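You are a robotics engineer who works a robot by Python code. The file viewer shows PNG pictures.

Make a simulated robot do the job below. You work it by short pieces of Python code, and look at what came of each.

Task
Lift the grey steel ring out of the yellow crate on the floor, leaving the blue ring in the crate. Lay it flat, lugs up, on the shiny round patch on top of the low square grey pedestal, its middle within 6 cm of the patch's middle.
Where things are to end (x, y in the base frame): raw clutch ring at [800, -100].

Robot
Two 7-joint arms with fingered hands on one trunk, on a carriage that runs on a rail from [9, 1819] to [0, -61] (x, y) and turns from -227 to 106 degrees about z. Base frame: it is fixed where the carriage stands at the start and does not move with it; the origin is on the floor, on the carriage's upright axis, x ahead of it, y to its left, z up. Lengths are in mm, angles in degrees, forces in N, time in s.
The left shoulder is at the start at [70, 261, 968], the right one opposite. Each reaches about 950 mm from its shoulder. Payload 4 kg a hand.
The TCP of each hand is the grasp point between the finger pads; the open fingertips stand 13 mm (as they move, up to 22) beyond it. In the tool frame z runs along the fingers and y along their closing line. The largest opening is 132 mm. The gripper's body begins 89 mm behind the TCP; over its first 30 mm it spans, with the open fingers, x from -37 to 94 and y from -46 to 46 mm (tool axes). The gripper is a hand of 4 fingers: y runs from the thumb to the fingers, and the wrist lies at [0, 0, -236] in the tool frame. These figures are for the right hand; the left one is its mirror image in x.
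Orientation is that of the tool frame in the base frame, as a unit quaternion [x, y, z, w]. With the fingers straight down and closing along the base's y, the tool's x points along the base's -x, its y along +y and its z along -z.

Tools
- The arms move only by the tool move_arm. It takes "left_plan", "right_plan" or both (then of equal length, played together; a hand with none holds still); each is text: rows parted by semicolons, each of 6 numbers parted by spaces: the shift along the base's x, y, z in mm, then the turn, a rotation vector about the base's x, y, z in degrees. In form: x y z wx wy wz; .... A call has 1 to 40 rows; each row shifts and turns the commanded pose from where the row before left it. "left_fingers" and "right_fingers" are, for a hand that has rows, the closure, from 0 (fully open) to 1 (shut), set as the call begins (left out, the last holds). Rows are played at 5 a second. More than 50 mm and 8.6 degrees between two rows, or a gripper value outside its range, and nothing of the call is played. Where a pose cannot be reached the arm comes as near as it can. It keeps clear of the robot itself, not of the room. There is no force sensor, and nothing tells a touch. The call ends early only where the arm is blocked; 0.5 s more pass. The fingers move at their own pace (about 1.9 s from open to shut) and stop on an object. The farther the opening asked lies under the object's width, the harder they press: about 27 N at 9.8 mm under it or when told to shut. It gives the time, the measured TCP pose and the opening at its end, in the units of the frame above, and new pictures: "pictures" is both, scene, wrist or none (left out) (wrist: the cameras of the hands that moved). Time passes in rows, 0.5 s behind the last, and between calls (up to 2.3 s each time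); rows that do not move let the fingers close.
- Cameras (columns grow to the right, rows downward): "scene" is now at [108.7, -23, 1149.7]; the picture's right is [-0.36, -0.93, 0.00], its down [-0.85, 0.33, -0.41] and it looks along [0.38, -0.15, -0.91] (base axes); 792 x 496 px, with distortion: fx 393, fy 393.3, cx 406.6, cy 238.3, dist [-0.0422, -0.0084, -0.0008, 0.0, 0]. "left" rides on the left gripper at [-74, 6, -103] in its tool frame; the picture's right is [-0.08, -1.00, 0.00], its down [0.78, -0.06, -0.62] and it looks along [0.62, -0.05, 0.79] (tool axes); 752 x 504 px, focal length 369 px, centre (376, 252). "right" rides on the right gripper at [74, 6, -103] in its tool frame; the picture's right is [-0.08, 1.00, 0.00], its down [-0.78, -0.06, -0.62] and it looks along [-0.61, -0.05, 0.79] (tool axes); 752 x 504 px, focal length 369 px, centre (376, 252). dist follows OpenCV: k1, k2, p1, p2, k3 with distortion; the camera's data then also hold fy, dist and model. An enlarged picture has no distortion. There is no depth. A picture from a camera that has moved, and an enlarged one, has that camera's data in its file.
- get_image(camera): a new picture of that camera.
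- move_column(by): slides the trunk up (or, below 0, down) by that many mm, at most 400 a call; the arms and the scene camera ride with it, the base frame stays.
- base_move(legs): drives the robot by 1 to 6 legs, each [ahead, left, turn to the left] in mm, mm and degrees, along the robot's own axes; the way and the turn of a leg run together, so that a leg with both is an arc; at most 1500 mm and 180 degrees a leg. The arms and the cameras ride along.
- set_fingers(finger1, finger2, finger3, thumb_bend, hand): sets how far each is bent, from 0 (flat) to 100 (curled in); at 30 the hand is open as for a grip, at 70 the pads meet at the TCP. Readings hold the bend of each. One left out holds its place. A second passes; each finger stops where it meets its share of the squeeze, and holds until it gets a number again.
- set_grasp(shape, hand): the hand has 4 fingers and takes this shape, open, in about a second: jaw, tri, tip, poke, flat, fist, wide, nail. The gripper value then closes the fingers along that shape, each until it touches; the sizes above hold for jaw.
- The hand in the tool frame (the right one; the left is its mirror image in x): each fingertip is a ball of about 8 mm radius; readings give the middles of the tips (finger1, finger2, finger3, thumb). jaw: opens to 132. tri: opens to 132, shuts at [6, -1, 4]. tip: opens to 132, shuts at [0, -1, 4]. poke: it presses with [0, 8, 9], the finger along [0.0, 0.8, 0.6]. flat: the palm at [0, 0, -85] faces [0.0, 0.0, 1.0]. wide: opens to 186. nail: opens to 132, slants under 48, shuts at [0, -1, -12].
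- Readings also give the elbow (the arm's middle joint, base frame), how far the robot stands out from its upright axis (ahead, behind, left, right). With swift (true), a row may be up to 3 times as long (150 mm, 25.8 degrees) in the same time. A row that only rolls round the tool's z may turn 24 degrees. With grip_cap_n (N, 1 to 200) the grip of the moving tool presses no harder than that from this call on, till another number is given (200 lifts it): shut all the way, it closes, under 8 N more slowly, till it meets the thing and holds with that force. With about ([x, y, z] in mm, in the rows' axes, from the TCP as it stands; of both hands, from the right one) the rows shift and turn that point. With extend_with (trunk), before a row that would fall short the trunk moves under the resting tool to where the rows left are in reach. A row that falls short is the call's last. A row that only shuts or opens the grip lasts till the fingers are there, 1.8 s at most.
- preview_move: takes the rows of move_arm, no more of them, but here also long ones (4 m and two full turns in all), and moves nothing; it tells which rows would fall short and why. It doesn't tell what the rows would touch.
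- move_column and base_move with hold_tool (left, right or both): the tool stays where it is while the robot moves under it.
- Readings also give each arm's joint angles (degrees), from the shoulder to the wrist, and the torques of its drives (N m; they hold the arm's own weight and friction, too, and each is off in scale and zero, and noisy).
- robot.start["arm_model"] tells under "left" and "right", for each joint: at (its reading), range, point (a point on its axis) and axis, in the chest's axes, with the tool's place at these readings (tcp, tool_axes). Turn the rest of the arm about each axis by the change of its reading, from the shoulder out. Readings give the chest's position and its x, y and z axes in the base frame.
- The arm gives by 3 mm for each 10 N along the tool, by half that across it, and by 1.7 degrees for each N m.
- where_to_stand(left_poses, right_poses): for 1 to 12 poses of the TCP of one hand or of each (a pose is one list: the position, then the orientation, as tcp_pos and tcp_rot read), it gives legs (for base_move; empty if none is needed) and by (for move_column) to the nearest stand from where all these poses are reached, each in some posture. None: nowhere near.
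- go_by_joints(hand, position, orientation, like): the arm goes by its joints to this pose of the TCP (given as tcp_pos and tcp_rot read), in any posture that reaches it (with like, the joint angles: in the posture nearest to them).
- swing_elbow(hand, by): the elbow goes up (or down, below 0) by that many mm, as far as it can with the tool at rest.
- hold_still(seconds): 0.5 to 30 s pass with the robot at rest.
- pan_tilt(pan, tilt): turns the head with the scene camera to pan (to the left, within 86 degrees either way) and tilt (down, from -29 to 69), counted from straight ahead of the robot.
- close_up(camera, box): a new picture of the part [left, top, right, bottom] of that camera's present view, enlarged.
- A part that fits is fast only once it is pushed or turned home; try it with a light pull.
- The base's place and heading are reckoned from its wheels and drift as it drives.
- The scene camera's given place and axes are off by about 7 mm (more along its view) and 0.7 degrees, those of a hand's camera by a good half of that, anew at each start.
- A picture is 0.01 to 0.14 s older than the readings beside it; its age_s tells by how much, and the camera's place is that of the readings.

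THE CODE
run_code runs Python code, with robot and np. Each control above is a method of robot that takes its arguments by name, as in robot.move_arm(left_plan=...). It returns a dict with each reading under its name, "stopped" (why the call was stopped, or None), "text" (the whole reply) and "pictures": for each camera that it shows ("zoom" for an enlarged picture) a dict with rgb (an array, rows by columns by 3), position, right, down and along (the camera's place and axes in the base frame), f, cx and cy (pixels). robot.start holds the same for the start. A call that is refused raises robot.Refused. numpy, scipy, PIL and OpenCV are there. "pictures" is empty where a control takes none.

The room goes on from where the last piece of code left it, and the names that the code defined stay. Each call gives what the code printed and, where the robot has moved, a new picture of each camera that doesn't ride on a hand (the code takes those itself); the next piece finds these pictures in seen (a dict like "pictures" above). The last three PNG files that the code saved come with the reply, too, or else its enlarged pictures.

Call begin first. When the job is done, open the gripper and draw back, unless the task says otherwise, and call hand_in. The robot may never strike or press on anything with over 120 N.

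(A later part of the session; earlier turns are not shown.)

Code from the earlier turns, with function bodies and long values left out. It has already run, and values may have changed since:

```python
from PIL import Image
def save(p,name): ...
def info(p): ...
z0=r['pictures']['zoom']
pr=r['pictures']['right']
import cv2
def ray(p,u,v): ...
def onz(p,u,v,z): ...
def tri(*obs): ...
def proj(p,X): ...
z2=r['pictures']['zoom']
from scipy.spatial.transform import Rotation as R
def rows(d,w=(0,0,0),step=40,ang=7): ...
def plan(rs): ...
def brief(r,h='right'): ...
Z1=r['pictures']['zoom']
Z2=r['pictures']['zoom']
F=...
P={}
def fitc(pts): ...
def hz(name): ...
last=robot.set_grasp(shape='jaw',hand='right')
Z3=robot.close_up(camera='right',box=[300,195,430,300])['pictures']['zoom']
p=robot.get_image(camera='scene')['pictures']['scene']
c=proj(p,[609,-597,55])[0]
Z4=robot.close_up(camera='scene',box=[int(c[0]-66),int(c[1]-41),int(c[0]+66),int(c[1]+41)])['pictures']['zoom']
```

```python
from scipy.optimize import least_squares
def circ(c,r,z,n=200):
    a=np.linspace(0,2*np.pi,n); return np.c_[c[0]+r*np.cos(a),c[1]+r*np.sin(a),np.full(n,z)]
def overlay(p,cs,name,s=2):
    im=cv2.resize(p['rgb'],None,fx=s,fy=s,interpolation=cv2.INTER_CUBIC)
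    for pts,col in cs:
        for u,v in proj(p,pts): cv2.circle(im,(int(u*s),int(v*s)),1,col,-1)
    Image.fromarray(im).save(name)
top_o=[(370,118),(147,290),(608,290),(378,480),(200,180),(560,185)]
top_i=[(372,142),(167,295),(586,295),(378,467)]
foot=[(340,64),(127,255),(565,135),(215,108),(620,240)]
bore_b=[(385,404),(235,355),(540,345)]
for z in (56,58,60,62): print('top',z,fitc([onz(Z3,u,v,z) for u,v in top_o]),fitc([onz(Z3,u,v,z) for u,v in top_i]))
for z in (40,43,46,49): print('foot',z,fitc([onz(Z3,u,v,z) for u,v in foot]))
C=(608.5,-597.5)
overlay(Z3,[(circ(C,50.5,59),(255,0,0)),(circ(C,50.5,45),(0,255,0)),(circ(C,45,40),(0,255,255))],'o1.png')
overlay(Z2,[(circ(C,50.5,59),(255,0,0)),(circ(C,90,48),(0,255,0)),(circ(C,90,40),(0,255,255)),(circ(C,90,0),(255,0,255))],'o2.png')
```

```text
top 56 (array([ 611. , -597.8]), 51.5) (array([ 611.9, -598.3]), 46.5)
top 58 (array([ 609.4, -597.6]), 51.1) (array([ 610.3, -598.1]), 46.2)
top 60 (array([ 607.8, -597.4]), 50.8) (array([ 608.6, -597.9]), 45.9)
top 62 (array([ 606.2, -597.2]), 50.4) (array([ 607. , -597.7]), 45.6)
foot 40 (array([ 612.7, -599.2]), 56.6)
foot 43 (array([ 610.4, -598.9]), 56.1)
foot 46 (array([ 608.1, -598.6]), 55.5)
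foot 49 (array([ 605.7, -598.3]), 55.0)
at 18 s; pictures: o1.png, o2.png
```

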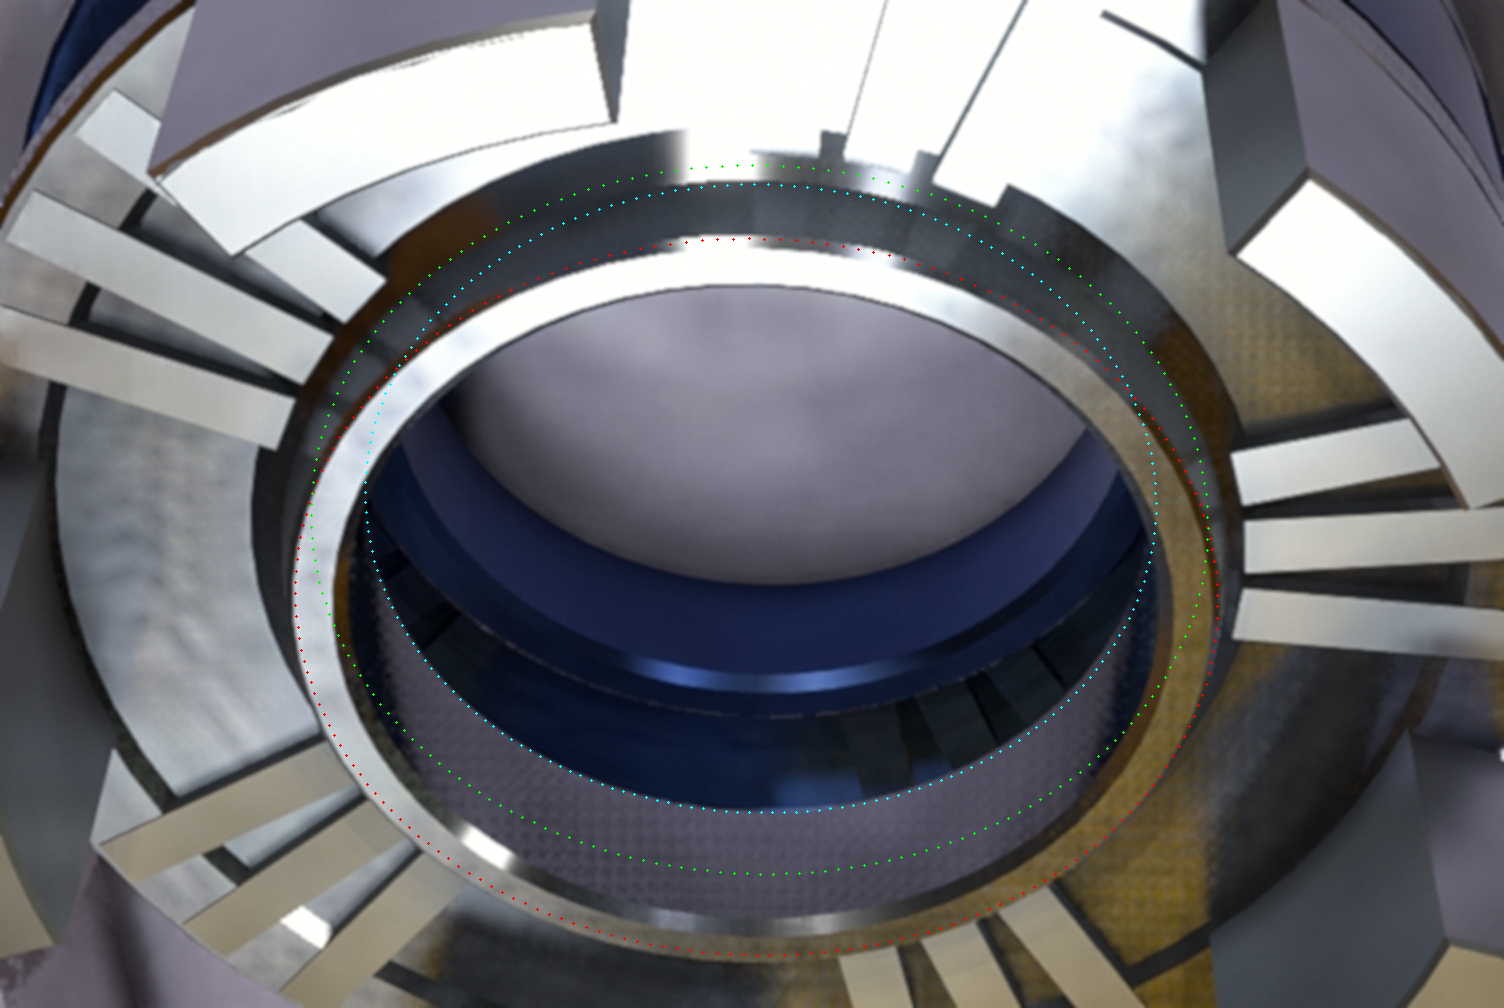

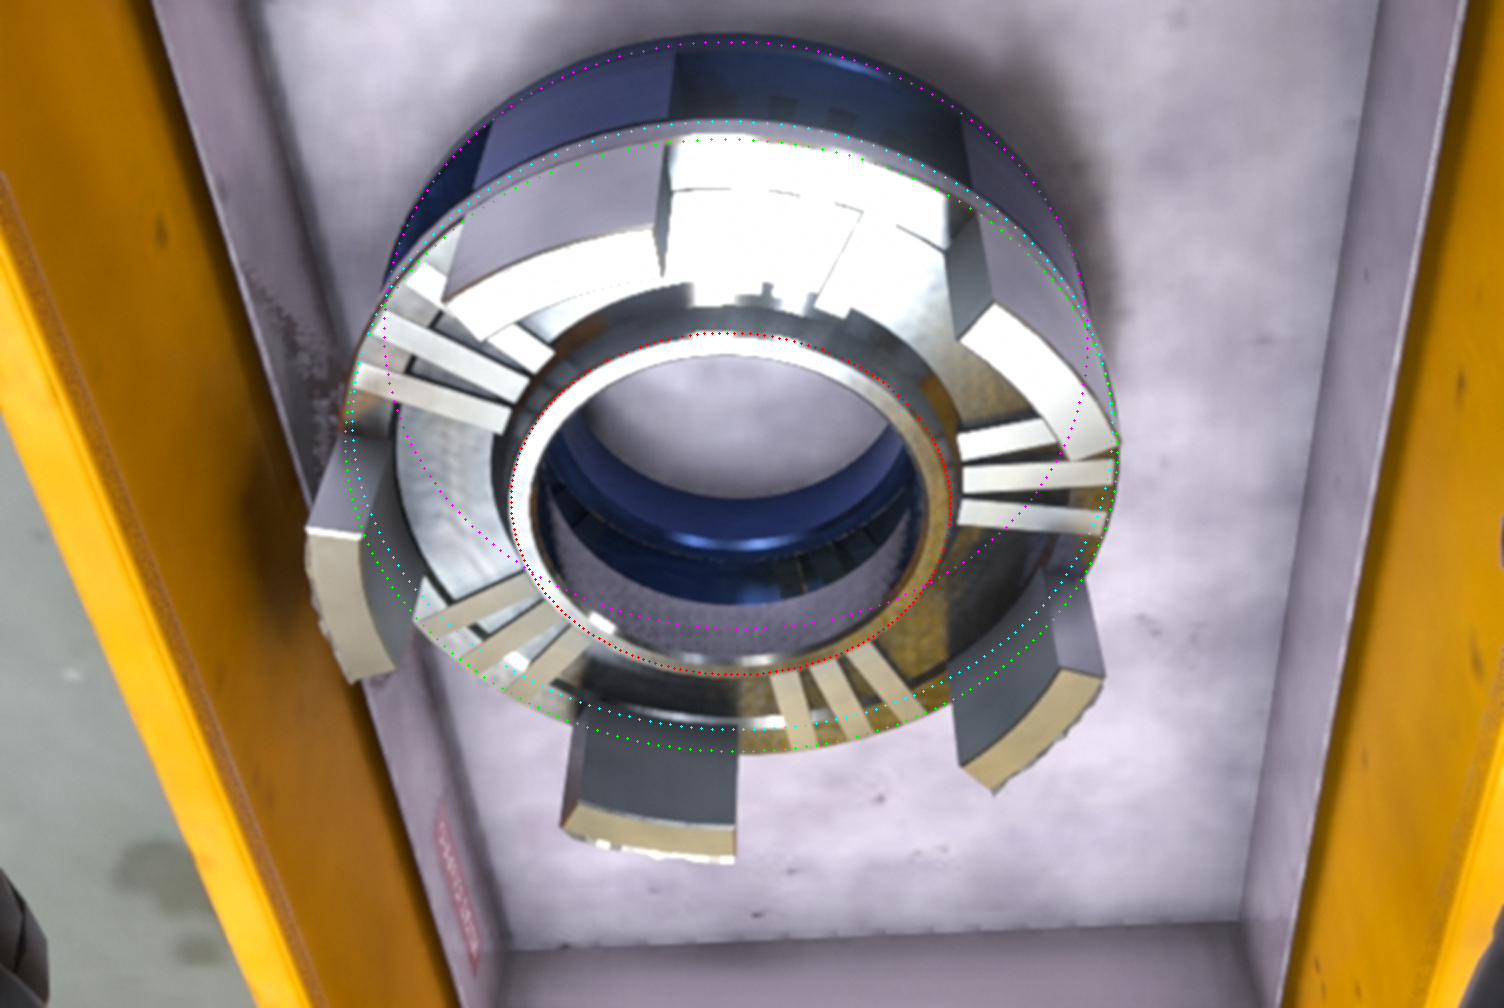

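```python
q=[0,1,0,0]
w=robot.where_to_stand(right_poses=[[609,-597,60]+q,[609,-597,350]+q,[800,-100,350]+q,[800,-100,255]+q])
print(w['text'])
r=robot.pan_tilt(pan=86,tilt=35); save(r['pictures']['scene'],'a.png')
r=robot.pan_tilt(pan=-25,tilt=52); S2=r['pictures']['scene']
Z5=robot.close_up(camera='scene',box=[180,110,490,370])['pictures']['zoom']; save(Z5,'Z5.png'); print(info(Z5))
```

```text
legs: [[-0.3, -58.3, 0.0], [0.0, 0.0, 60.0]]
by: -200.0
{'position': [122.6, -33.9, 997.2], 'right': [-0.4233, -0.906, 0.0], 'down': [-0.7146, 0.3339, -0.6147], 'along': [0.5569, -0.2602, -0.7888], 'f': 737.5, 'cx': 534.4, 'cy': 245.3, 'age_s': 0.038}
at 22 s; pictures: scene, a.png, Z5.png
```

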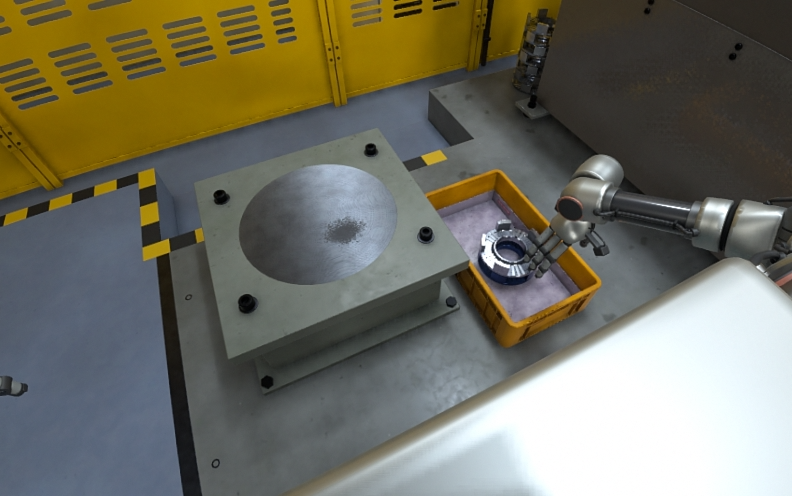

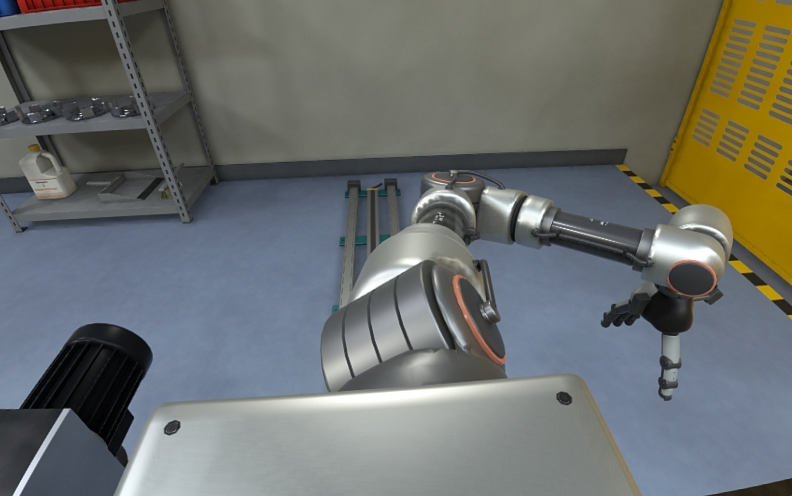

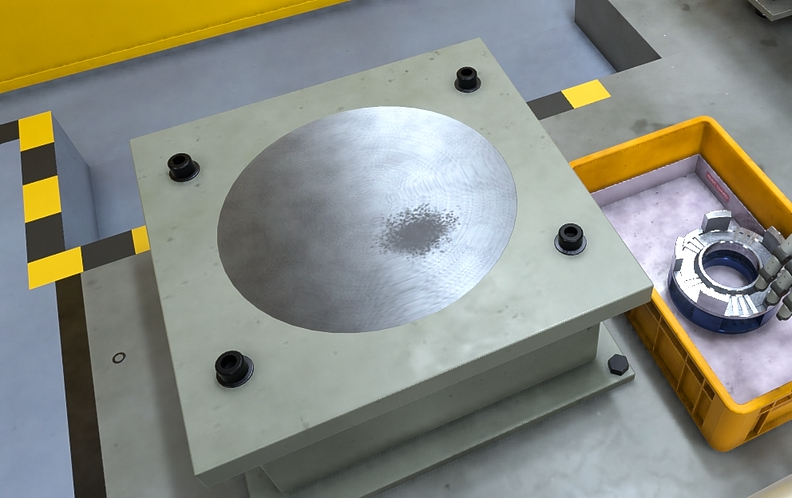

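```python
for z in (230,240,250):
    print(z,fitc([onz(Z5,u,v,z) for u,v in [(218,235),(517,195),(390,106),(355,333),(260,157),(470,282)]]),[np.round(onz(Z5,u,v,z)) for u,v in [(195,476),(653,287),(481,38),(131,141)]])
print(tri((Z5,653,287),(pr,383,297),(z0,267,324)))
print(tri((Z5,570,231),(pr,438,367)))
r=robot.move_arm(right_plan=plan(rows([60,0,110]))); brief(r)
```

```text
230 (array([ 823.7, -111.6]), 200.5) [array([536., 170., 230.]), array([ 540., -394.,  230.]), array([1105., -393.,  230.]), array([1095.,  172.,  230.])]
240 (array([ 814.5, -110.6]), 197.9) [array([530., 168., 240.]), array([ 535., -390.,  240.]), array([1092., -388.,  240.]), array([1082.,  169.,  240.])]
250 (array([ 805.4, -109.6]), 195.3) [array([525., 165., 250.]), array([ 529., -385.,  250.]), array([1079., -384.,  250.]), array([1070.,  166.,  250.])]
(array([ 533.9, -385.6,  239.3]), [4.1, 5.3, 2.7])
(array([ 639.2, -323.5,  261.6]), [4.9, 4.9])
t 23.3 stopped None
  right tcp_pos [495.9, -570.1, 369.1]
  right tcp_rot [-0.001, 1.0, 0.0, 0.0]
  right width 132.1
  right bend [29.0, 29.0, 29.0, 27.0]
  right joint angles [23.6, 67.3, -36.6, 97.5, 67.7, -82.2, -69.5]
  right joint torques [12.25, 14.73, 8.28, 3.03, -0.92, -0.05, 0.06]
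  right elbow [156.2, -595.4, 660.0]
  chest [0.5, 0.4, 798.2] [1.8, 0.7, 0.0]
at 23 s; pictures: scene
```

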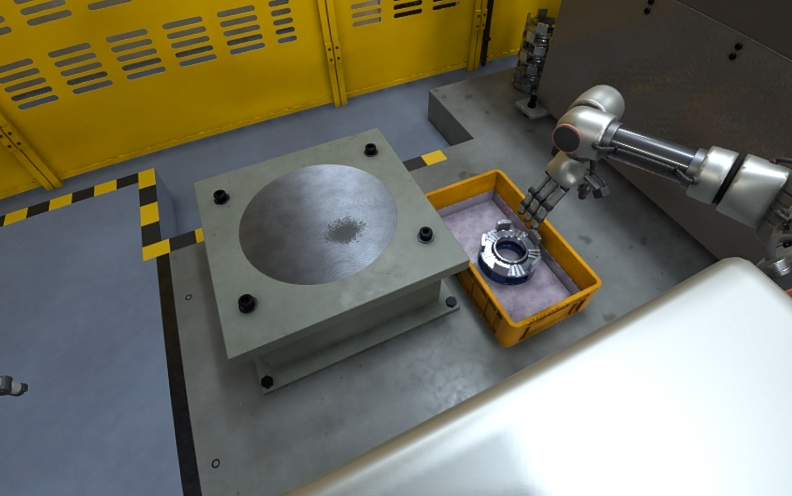

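```python
r=robot.base_move(legs=[[0,-40,0],[0,0,45]],hold_tool='right'); brief(r); brief(r,'left')
r=robot.pan_tilt(pan=-78,tilt=45)
r=robot.get_image(camera='right'); W3=r['pictures']['right']; save(W3,'w3.png')
```

```text
t 31.0 stopped None
  right tcp_pos [486.7, -578.3, 366.7]
  right tcp_rot [0.006, 1.0, 0.002, 0.0]
  right width 132.1
  right bend [30.0, 30.0, 30.0, 27.0]
  right joint angles [31.0, 119.0, -113.4, 108.2, 124.2, -12.1, -91.3]
  right joint torques [-4.7, 16.59, 0.65, -2.02, -0.33, -0.03, 0.04]
  right elbow [400.7, -487.8, 922.5]
  chest [0.9, -40.1, 797.0] [1.7, -40.5, 44.1]
t 31.0 stopped None
  left tcp_pos [12.8, 627.7, 486.5]
  left tcp_rot [-0.376, 0.927, 0.0, 0.0]
  left width 132.0
  left bend [30.0, 30.0, 30.0, 30.0]
  left joint angles [33.9, 73.0, -38.3, 120.8, 76.3, -94.5, 130.3]
  left joint torques [13.0, 14.06, 8.96, 0.78, -1.01, -0.34, -0.07]
  left elbow [-311.1, 509.9, 703.9]
  chest [0.9, -40.1, 797.0] [1.7, -40.5, 44.1]
at 33 s; pictures: scene, w3.png
```

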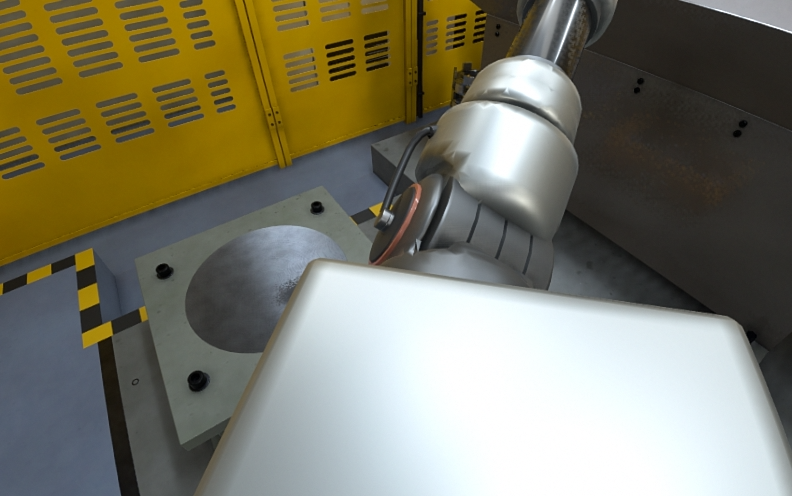

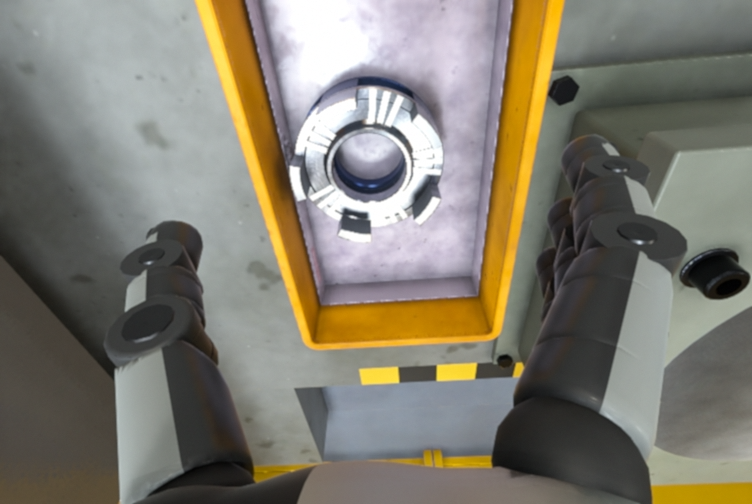

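```python
Q0=R.from_quat([0,1,0,0])
def goto(pos,rot=None,step=35,ang=6,fingers=None,pics='wrist',extra=0,cap=None,prev=False):
    global last
    d=np.array(pos,float)-np.array(last['right_tcp_pos'])
    w=(0,0,0) if rot is None else (rot*R.from_quat(last['right_tcp_rot']).inv()).as_rotvec(degrees=True)
    return rel(d,w,step,ang,fingers,pics,extra,cap,prev)
def rel(d,w=(0,0,0),step=35,ang=6,fingers=None,pics='wrist',extra=0,cap=None,prev=False):
    global last
    rs=rows(d,w,step,ang)+[[0]*6]*extra
    if prev: print(robot.preview_move(right_plan=plan(rs))['text']); return
    kw=dict(right_plan=plan(rs))
    if pics: kw['pictures']=pics
    if fingers is not None: kw['right_fingers']=fingers
    if cap is not None: kw['grip_cap_n']=cap
    last=robot.move_arm(**kw); brief(last)
    return last['pictures'].get('right')
def zoomat(X,hw=110,hh=80,name='z.png'):
    p=robot.get_image(camera='right')['pictures']['right']
    c=proj(p,X)[0]
    b=[int(max(0,c[0]-hw)),int(max(0,c[1]-hh)),int(min(752,c[0]+hw)),int(min(504,c[1]+hh))]
    z=robot.close_up(camera='right',box=b)['pictures']['zoom']; save(z,name); return z
last=robot.hold_still(seconds=0.5)
Y1=zoomat([609,-597,55],name='Y1.png')
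W=goto([530,-597,367],Q0)
last=robot.move_column(by=-180); brief(last)
Y2=zoomat([609,-597,55],170,125,name='Y2.png')
```

```text
t 33.9 stopped None
  right tcp_pos [529.0, -595.6, 367.4]
  right tcp_rot [0.002, 1.0, 0.001, -0.001]
  right width 132.1
  right bend [30.0, 30.0, 30.0, 27.0]
  right joint angles [38.8, 117.7, -113.2, 99.4, 125.4, -22.0, -94.2]
  right joint torques [-4.23, 15.92, 1.77, -3.32, -0.4, 0.07, 0.05]
  right elbow [398.3, -499.1, 902.7]
  chest [1.0, -40.2, 797.0] [1.7, -40.5, 44.1]
t 35.6 stopped the arm was blocked; the commanded pose is now the measured one
  right tcp_pos [530.1, -595.8, 286.6]
  right tcp_rot [0.002, 1.0, 0.0, 0.0]
  right width 132.1
  right bend [30.0, 30.0, 30.0, 27.0]
  right joint angles [38.7, 116.3, -113.9, 98.6, 126.4, -20.8, -94.8]
  right joint torques [-4.58, 16.56, 1.48, -2.98, -0.31, 0.12, 0.04]
  right elbow [404.1, -498.9, 825.3]
  chest [-0.1, -41.6, 725.1] [1.8, -40.5, 44.1]
at 36 s; pictures: scene, Y1.png, Y2.png
```

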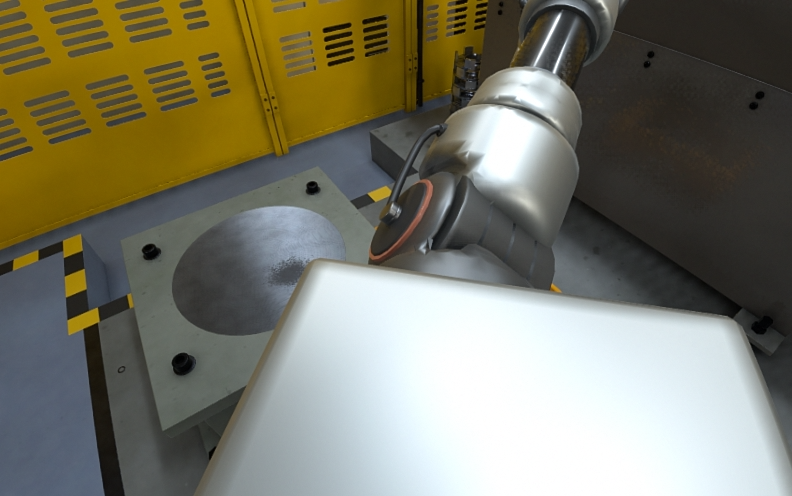

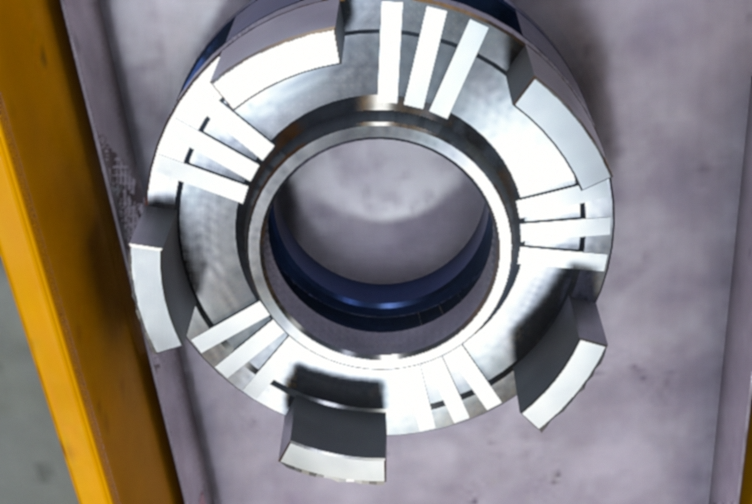

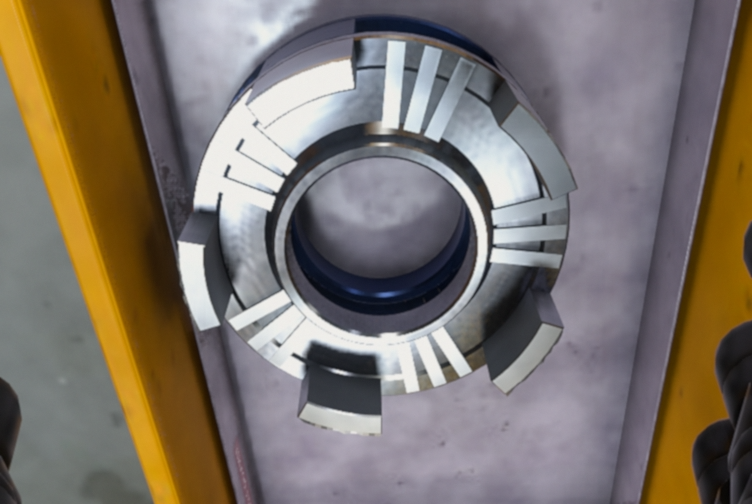

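```python
print(last['text'])
r=robot.pan_tilt(pan=80,tilt=40); A1=r['pictures']['scene']; save(A1,'a.png'); print(info(A1))
LW=robot.get_image(camera='left')['pictures']['left']; save(LW,'l.png'); print(info(LW))
```

```text
t: 35.6
left_tcp_pos: [12.7, 628.2, 406.7]
left_tcp_rot: [-0.376, 0.927, 0.0, -0.001]
left_width: 132.0
left_shape: jaw
left_bend: [30.0, 30.0, 30.0, 30.0]
left_fingertips: [[-23.3, 73.6, 4.7], [-0.3, 74.0, 5.6], [22.4, 74.2, 5.9], [0.2, -75.4, 3.4]]
left_joint angles: [33.1, 72.9, -38.7, 120.5, 75.5, -93.6, 130.1]
left_joint torques: [12.6, 15.78, 9.26, 0.91, -1.05, -0.27, -0.01]
left_elbow: [-308.9, 510.7, 634.4]
right_tcp_pos: [530.1, -595.8, 286.6]
right_tcp_rot: [0.002, 1.0, 0.0, 0.0]
right_width: 132.1
right_shape: jaw
right_bend: [30.0, 30.0, 30.0, 27.0]
right_fingertips: [[23.1, 74.5, 5.0], [-0.3, 74.3, 5.3], [-22.7, 73.9, 5.1], [0.9, -76.5, 4.1]]
right_joint angles: [38.7, 116.3, -113.9, 98.6, 126.4, -20.8, -94.8]
right_joint torques: [-4.58, 16.56, 1.48, -2.98, -0.31, 0.12, 0.04]
right_elbow: [404.1, -498.9, 825.3]
trunk travel left (down, up): [-201.0, 739.0]
robot x, y, heading: [1.8, -40.5, 44.1]
stands out: [1534.0, 248.0, 1565.0, 837.0]
chest position: [-0.1, -41.6, 725.1]
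chest axes: [[0.7182, 0.6958, -0.0002], [-0.6958, 0.7182, 0.0004], [0.0004, -0.0001, 1.0]]
head pan, tilt: [-78.0, 45.0]
stopped: the arm was blocked; the commanded pose is now the measured one
{'position': [-14.6, 69.6, 941.5], 'right': [0.828, 0.5607, -0.0005], 'down': [0.3606, -0.5332, -0.7653], 'along': [-0.4293, 0.6335, -0.6437], 'f': 393.0, 'cx': 406.6, 'cy': 238.3, 'fy': 393.3, 'dist': [-0.0422, -0.0084, -0.0008, 0.0, 0.0], 'model': 'radial', 'age_s': 0.031}
{'position': [62.5, 684.8, 509.7], 'right': [0.7487, -0.6628, -0.0017], 'down': [-0.5207, -0.5898, 0.6172], 'along': [-0.4102, -0.4613, -0.7867], 'f': 369.2, 'cx': 376.0, 'cy': 252.0, 'age_s': 0.029}
at 38 s; pictures: scene, a.png, l.png
```

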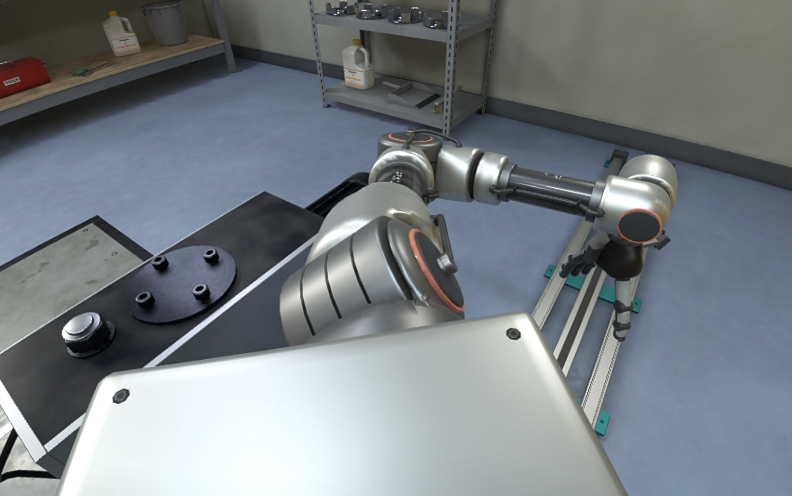

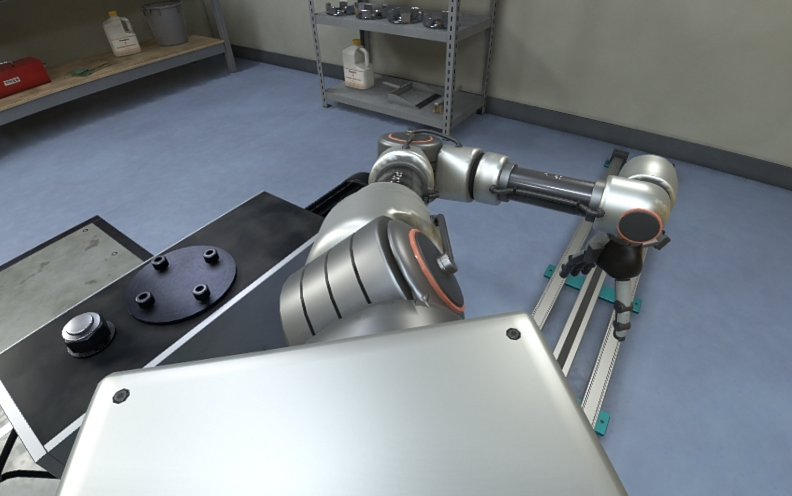

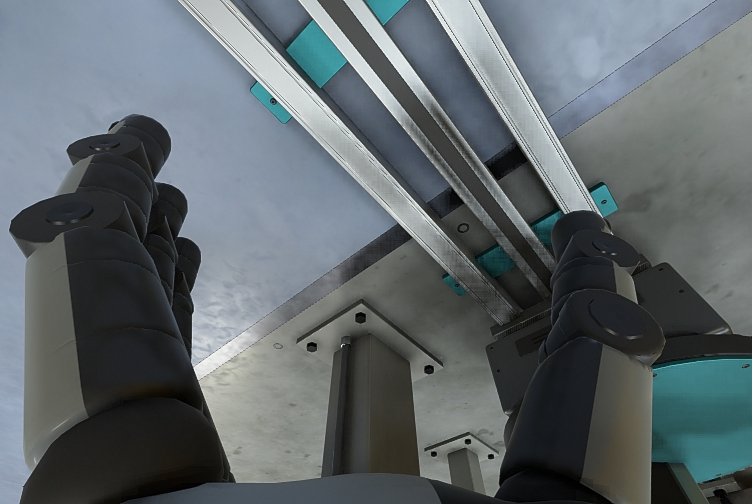

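```python
last=robot.move_column(by=90); brief(last); brief(last,'left')
A2=robot.get_image(camera='scene')['pictures']['scene']; save(A2,'a2.png')
pl_=plan(rows([330,-130,40],[0,0,-30]))
print(robot.preview_move(left_plan=pl_)['text'])
```

```text
t 40.0 stopped None
  right tcp_pos [528.7, -596.1, 377.5]
  right tcp_rot [0.001, 1.0, 0.001, 0.001]
  right width 132.1
  right bend [30.0, 30.0, 30.0, 27.0]
  right joint angles [38.4, 116.6, -113.6, 98.8, 126.6, -20.9, -94.9]
  right joint torques [-4.86, 16.44, 1.76, -2.76, -0.39, -0.08, -0.01]
  right elbow [403.3, -495.3, 915.9]
  chest [0.4, -41.1, 812.4] [1.8, -40.5, 44.1]
t 40.0 stopped None
  left tcp_pos [13.2, 627.8, 495.7]
  left tcp_rot [-0.376, 0.927, 0.0, -0.001]
  left width 132.0
  left bend [30.0, 30.0, 30.0, 30.0]
  left joint angles [33.5, 73.0, -38.9, 120.5, 75.7, -93.7, 130.2]
  left joint torques [13.63, 14.85, 9.76, 1.2, -0.84, -0.38, -0.04]
  left elbow [-310.6, 510.6, 719.0]
  chest [0.4, -41.1, 812.4] [1.8, -40.5, 44.1]
every row is in reach
left fingertips at the last pose, as now bent (base frame): [[347.0, 576.0, 531.0], [325.0, 570.0, 531.0], [302.0, 565.0, 531.0], [361.0, 425.0, 532.0]]
at 40 s; pictures: scene, a2.png
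```

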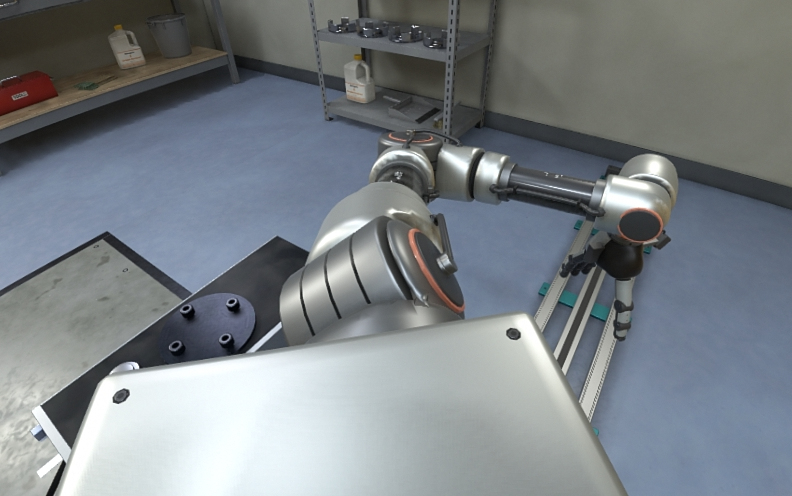

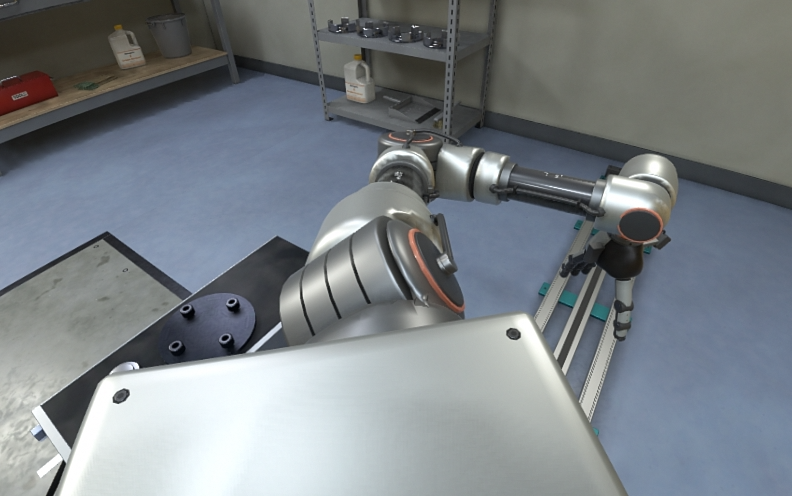

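```python
last=robot.move_arm(left_plan=pl_); brief(last,'left')
A3=robot.get_image(camera='scene')['pictures']['scene']; save(A3,'a3.png')
print('far corner',tri((A1,265,192),(A2,277,236)))
print('near-left corner',tri((A1,1,352),(A2,31,409)))
print('bolt',tri((A1,211,253),(A2,233,303)))
```

```text
t 42.3 stopped None
  left tcp_pos [341.9, 501.0, 537.4]
  left tcp_rot [-0.121, 0.993, 0.001, -0.002]
  left width 132.0
  left bend [30.0, 30.0, 30.0, 30.0]
  left joint angles [71.8, 27.4, -71.3, 96.8, 74.9, -101.8, 125.1]
  left joint torques [22.84, 2.37, 9.27, 1.19, -1.0, -0.27, -0.12]
  left elbow [2.9, 530.0, 716.4]
  chest [-0.3, -41.2, 814.6] [1.7, -40.5, 44.1]
far corner (array([-477.4,  365.2,  610.1]), [0.1, 0.1])
near-left corner (array([-453. ,    4.4,  631.4]), [10.1, 10.1])
bolt (array([-388.5,  218.4,  639.4]), [0.2, 0.2])
at 42 s; pictures: scene, a3.png
```

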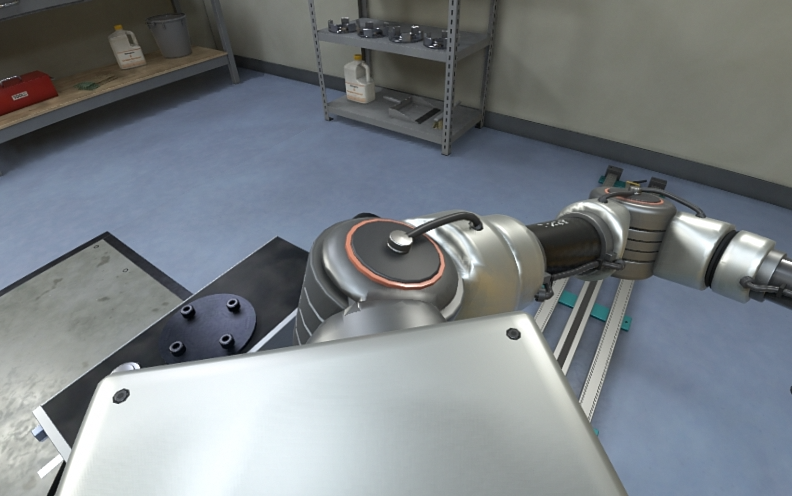

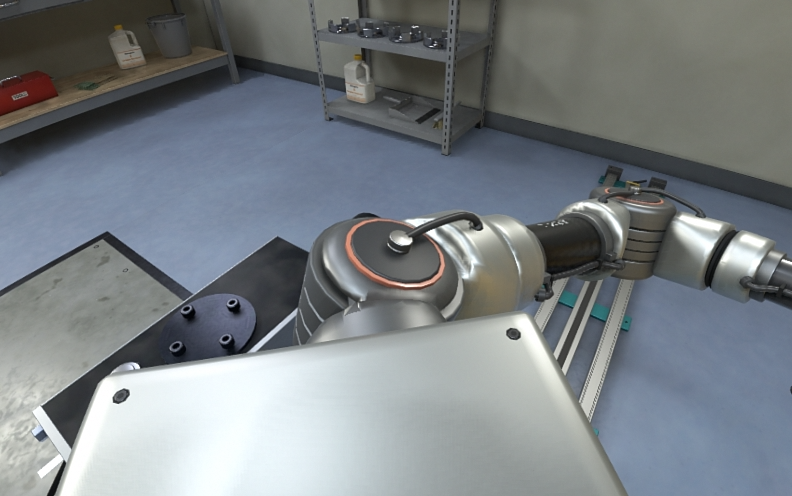

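```python
for uv in [(150,365),(313,236),(50,452),(265,192),(1,352)]: print(uv,np.round(onz(A1,*uv,620)))
pl2=plan(rows([-60,120,120],[0,45,0]))
print(robot.preview_move(left_plan=pl2)['text'])
```

```text
(150, 365) [-325.   98.  620.]
(313, 236) [-331.  322.  620.]
(50, 452) [-317.    3.  620.]
(265, 192) [-464.  356.  620.]
(1, 352) [-465.   13.  620.]
left hand would fall short: row 7 (row 7: joint 3, 6 at its end (1 is at the shoulder); short by 10.0 mm and 3.0 degrees; no clear posture reaches the last pose from here; it does with the tool turned by [9.0, -8.0, -9.0] degrees about the base axes; with extend_with the robot looks for a place from which the rows are in reach)
left fingertips at the last pose, as now bent (base frame): [[282.0, 696.0, 649.0], [266.0, 690.0, 665.0], [251.0, 684.0, 681.0], [293.0, 545.0, 639.0]]
at 42 s; pictures: scene
```

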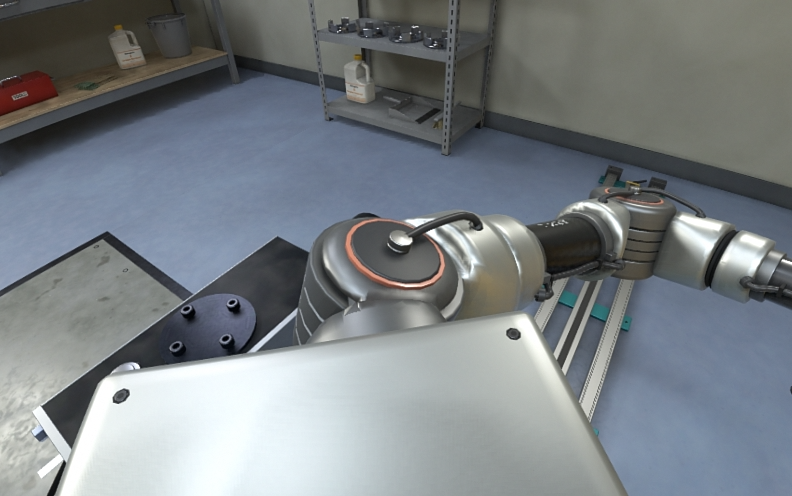

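```python
pl2=plan(rows([-60,60,0],[-8,30,0]))
t=robot.preview_move(left_plan=pl2)['text']; print(t)
if 'every row' in t:
    last=robot.move_arm(left_plan=pl2,pictures='wrist'); brief(last,'left')
    L2=last['pictures']['left']; Image.fromarray(L2['rgb'][::-1,::-1]).save('l2.png'); print(info(L2))
```

```text
every row is in reach
left fingertips at the last pose, as now bent (base frame): [[281.0, 634.0, 519.0], [262.0, 630.0, 531.0], [243.0, 625.0, 543.0], [299.0, 484.0, 533.0]]
t 43.7 stopped None
  left tcp_pos [283.7, 559.2, 536.3]
  left tcp_rot [-0.118, 0.956, -0.037, -0.266]
  left width 132.0
  left bend [30.0, 30.0, 30.0, 30.0]
  left joint angles [85.8, 17.6, -94.7, 63.8, 98.6, -112.7, 107.7]
  left joint torques [26.81, 2.22, 8.07, -0.97, -0.92, -0.88, -0.03]
  left elbow [71.7, 508.2, 789.5]
  chest [-0.6, -40.1, 819.0] [1.7, -40.5, 44.1]
{'position': [396.3, 594.3, 585.3], 'right': [0.3079, -0.9508, -0.0324], 'down': [-0.3278, -0.138, 0.9347], 'along': [-0.8931, -0.2771, -0.3542], 'f': 369.2, 'cx': 376.0, 'cy': 252.0, 'age_s': 0.045}
at 44 s; pictures: scene, l2.png
```

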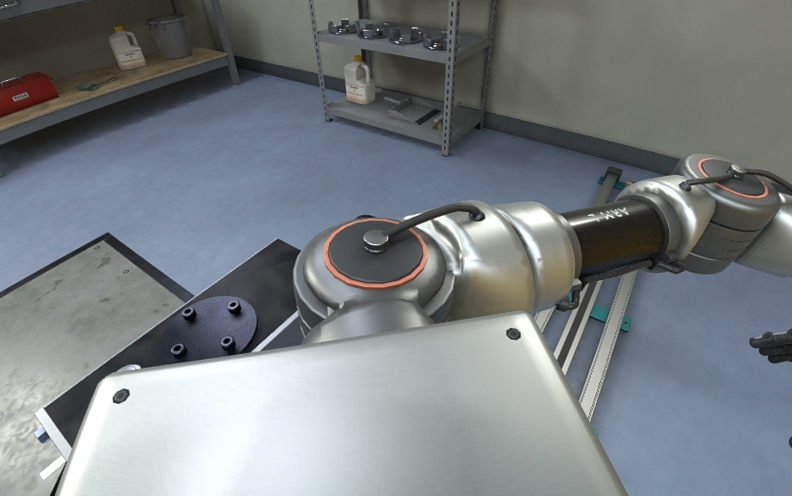

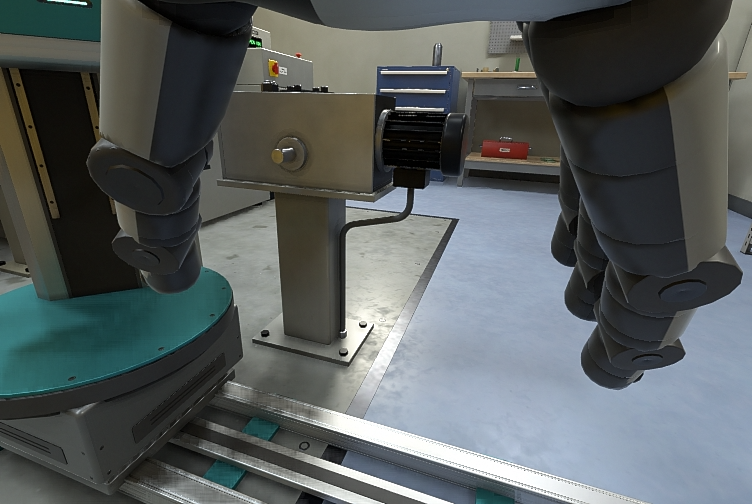

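```python
for zc in (90,120): print([np.round(onz(A1,*uv,725+zc)) for uv in [(530,313),(100,378)]])
last=robot.move_column(by=-80); brief(last)
L3=robot.get_image(camera='left')['pictures']['left']; Image.fromarray(L3['rgb'][::-1,::-1]).save('l3.png')
```

```text
[array([-30., 183., 815.]), array([-147.,   67.,  815.])]
[array([-27., 156., 845.]), array([-115.,   68.,  845.])]
t 45.2 stopped None
  right tcp_pos [529.5, -596.3, 297.5]
  right tcp_rot [0.001, 1.0, 0.001, 0.0]
  right width 132.1
  right bend [30.0, 30.0, 30.0, 27.0]
  right joint angles [38.5, 115.8, -114.2, 98.3, 127.0, -20.4, -95.2]
  right joint torques [-3.69, 16.1, 1.55, -3.33, -0.22, 0.15, 0.0]
  right elbow [405.5, -493.9, 838.6]
  chest [-0.3, -40.9, 739.4] [1.8, -40.5, 44.1]
at 45 s; pictures: scene, l3.png
```

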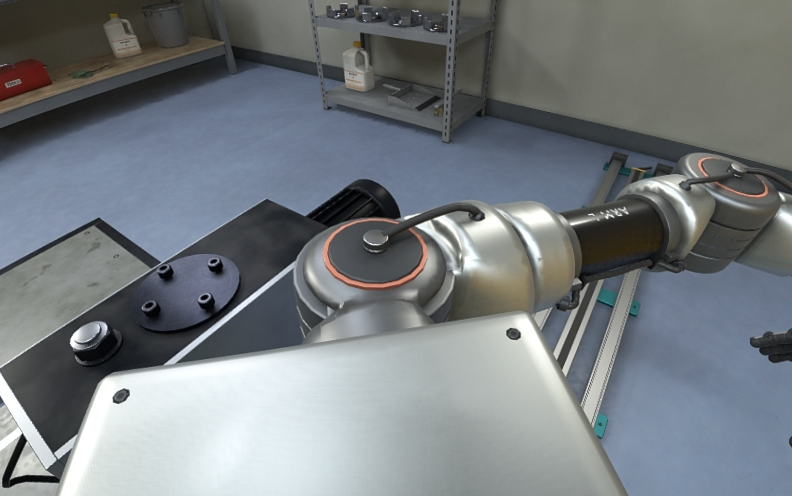

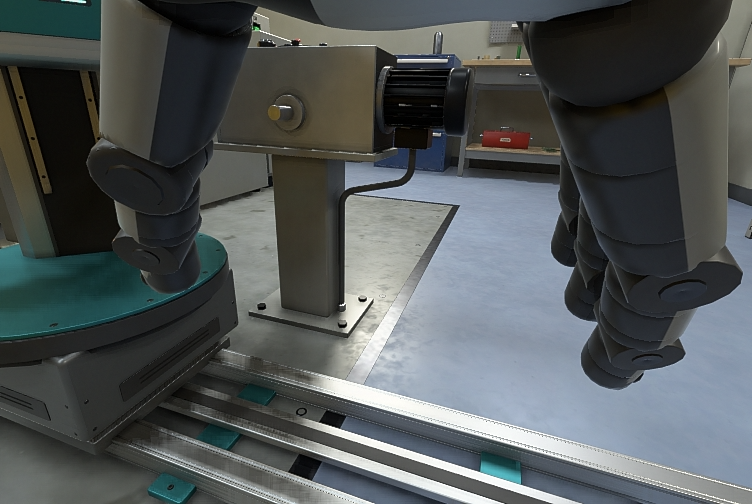

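```python
last=robot.move_column(by=-40); print(last['stopped'],last['chest position'])
if not last['stopped']:
    last=robot.move_column(by=-45); brief(last)
Y3=zoomat([609,-597,55],220,160,name='Y3.png'); print(info(Y3))
last=robot.pan_tilt(pan=-60,tilt=35)
```

```text
None [-0.4, -40.4, 698.4]
t 47.5 stopped None
  right tcp_pos [529.6, -595.5, 212.0]
  right tcp_rot [0.0, 1.0, 0.001, 0.0]
  right width 132.1
  right bend [30.0, 30.0, 30.0, 27.0]
  right joint angles [39.1, 115.8, -114.7, 98.3, 126.3, -20.4, -94.7]
  right joint torques [-3.63, 15.46, 1.24, -3.42, -0.29, 0.11, 0.02]
  right elbow [399.9, -494.8, 752.3]
  chest [0.7, -40.8, 654.5] [1.8, -40.5, 44.1]
{'position': [456.0, -589.4, 316.3], 'right': [0.08, 0.9968, 0.0026], 'down': [0.7848, -0.0645, 0.6164], 'along': [0.6147, -0.0474, -0.7874], 'f': 581.5, 'cx': 369.7, 'cy': 330.8, 'age_s': 0.04}
at 50 s; pictures: scene, Y3.png
```

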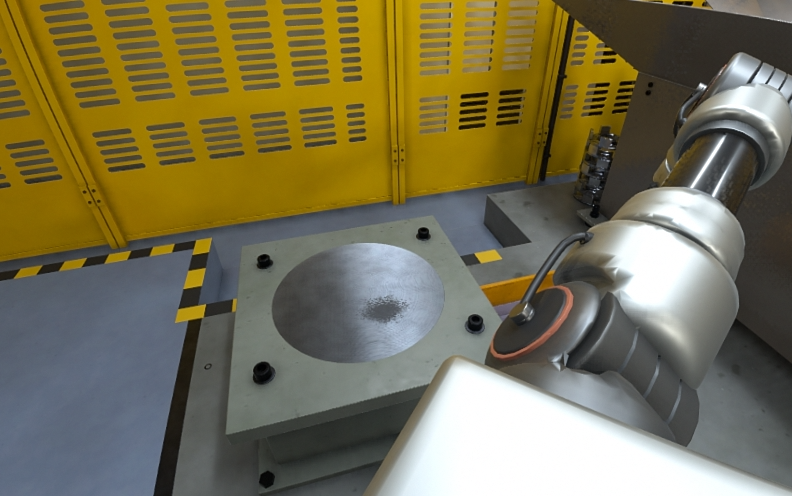

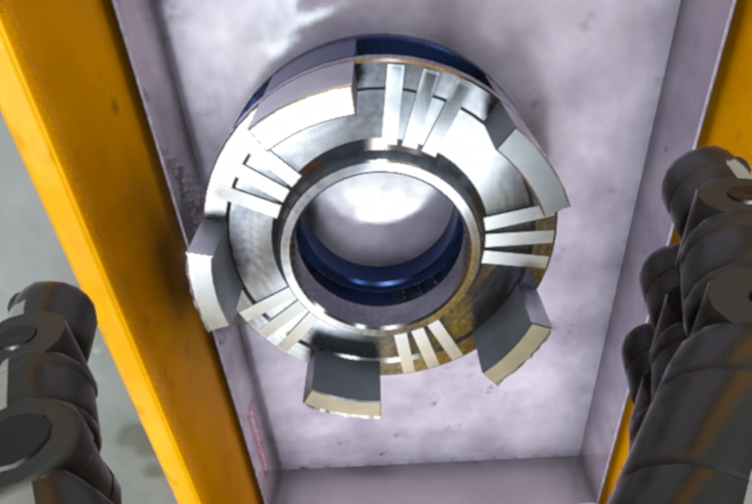

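```python
names={'A_ol':(0,-1,90),'A_or':(0,1,90),'A_il':(0,-1,80),'A_ir':(0,1,80),'B_il':(1,-1,80),'B_ol':(1,-1,90),'B_ir':(1,1,80),'B_or':(1,1,90),
'C_i1':(2,1,80),'C_o1':(2,1,90),'C_i2':(2,-1,80),'C_o2':(2,-1,90),'D_o1':(3,1,90),'D_i1':(3,1,80),'D_i2':(3,-1,80),'D_o2':(3,-1,90),'E_o1':(4,-1,90),'E_i1':(4,-1,80),'E_i2':(4,1,80),'E_o2':(4,1,90)}
def lugpt(k,x):
    i,s,r=names[k]; a=np.radians(x[3]+72*i+s*14.2); return [x[0]+r*np.cos(a),x[1]+r*np.sin(a),x[2]]
def fitring(p,obs,x0=(609,-597,84,-19)):
    f=lambda x: (proj(p,[lugpt(k,x) for k in obs])-np.array(list(obs.values()))).ravel()
    s=least_squares(f,x0); return np.round(s.x,1),round(float(np.sqrt(np.mean(s.fun**2))),2)
o3={'A_ol':(305,403),'A_or':(381,417),'A_il':(311,391),'A_ir':(379,401),'B_il':(484,372),'B_ol':(497,383),'B_ir':(532,323),'B_or':(550,327),'C_i1':(499,147),'C_o1':(515,128),'C_i2':(546,215),'C_o2':(569,205),'D_o1':(250,128),'D_i1':(266,148),'D_i2':(354,111),'D_o2':(351,86),'E_o1':(187,251),'E_i1':(211,254),'E_i2':(229,324),'E_o2':(209,331)}
print(fitring(Y3,o3))
for j,p in enumerate((Z2,Z1)): print(fitring(p,{k:v[j] for k,v in F.items()}))
W=goto([606,-596,150],Q0,step=20,extra=1); save(W,'w.png')
Y4=zoomat([606,-596,60],260,175,name='Y4.png'); print(info(Y4))
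```

```text
(array([ 607.6, -595.6,   85.2,  -18.5]), 1.13)
Traceback (most recent call last):
  File "code24", line 11, in <module>
    for j,p in enumerate((Z2,Z1)): print(fitring(p,{k:v[j] for k,v in F.items()}))
                                         ~~~~~~~^^^^^^^^^^^^^^^^^^^^^^^^^^^^^^^^^
  File "code24", line 8, in fitring
    s=least_squares(f,x0); return np.round(s.x,1),round(float(np.sqrt(np.mean(s.fun**2))),2)
  File "code24", line 7, in <lambda>
    f=lambda x: (proj(p,[lugpt(k,x) for k in obs])-np.array(list(obs.values()))).ravel()
                         ~~~~~^^^^^
  File "code24", line 5, in lugpt
    i,s,r=names[k]; a=np.radians(x[3]+72*i+s*14.2); return [x[0]+r*np.cos(a),x[1]+r*np.sin(a),x[2]]
          ~~~~~^^^
KeyError: 'A_bl'
at 50 s; pictures: none, as the robot has not moved
```

```python
for j,p in enumerate((Z2,Z1)): print(fitring(p,{k:v[j] for k,v in F.items() if k in names}))
W=goto([606,-596,150],Q0,step=20,extra=1); save(W,'w.png'); W4=W; print(info(W))
```

```text
(array([ 607.2, -597.8,   84.7,  -18.5]), 1.09)
(array([ 610.2, -595.6,   82.3,  -18.5]), 0.98)
t 51.6 stopped None
  right tcp_pos [605.0, -597.0, 149.5]
  right tcp_rot [0.0, 1.0, 0.002, 0.0]
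  right width 132.1
  right bend [30.0, 30.0, 30.0, 27.0]
  right joint angles [52.7, 101.6, -124.2, 77.6, 135.0, -27.3, -100.9]
  right joint torques [-1.62, 14.3, 1.73, -3.51, -0.51, 0.11, 0.05]
  right elbow [453.1, -481.1, 670.7]
  chest [0.6, -40.8, 654.5] [1.8, -40.5, 44.1]
{'position': [530.6, -590.3, 254.3], 'right': [0.0806, 0.9968, 0.0015], 'down': [0.7849, -0.0644, 0.6162], 'along': [0.6143, -0.0484, -0.7876], 'f': 369.2, 'cx': 376.0, 'cy': 252.0, 'age_s': 0.021}
at 52 s; pictures: scene, w.png
```

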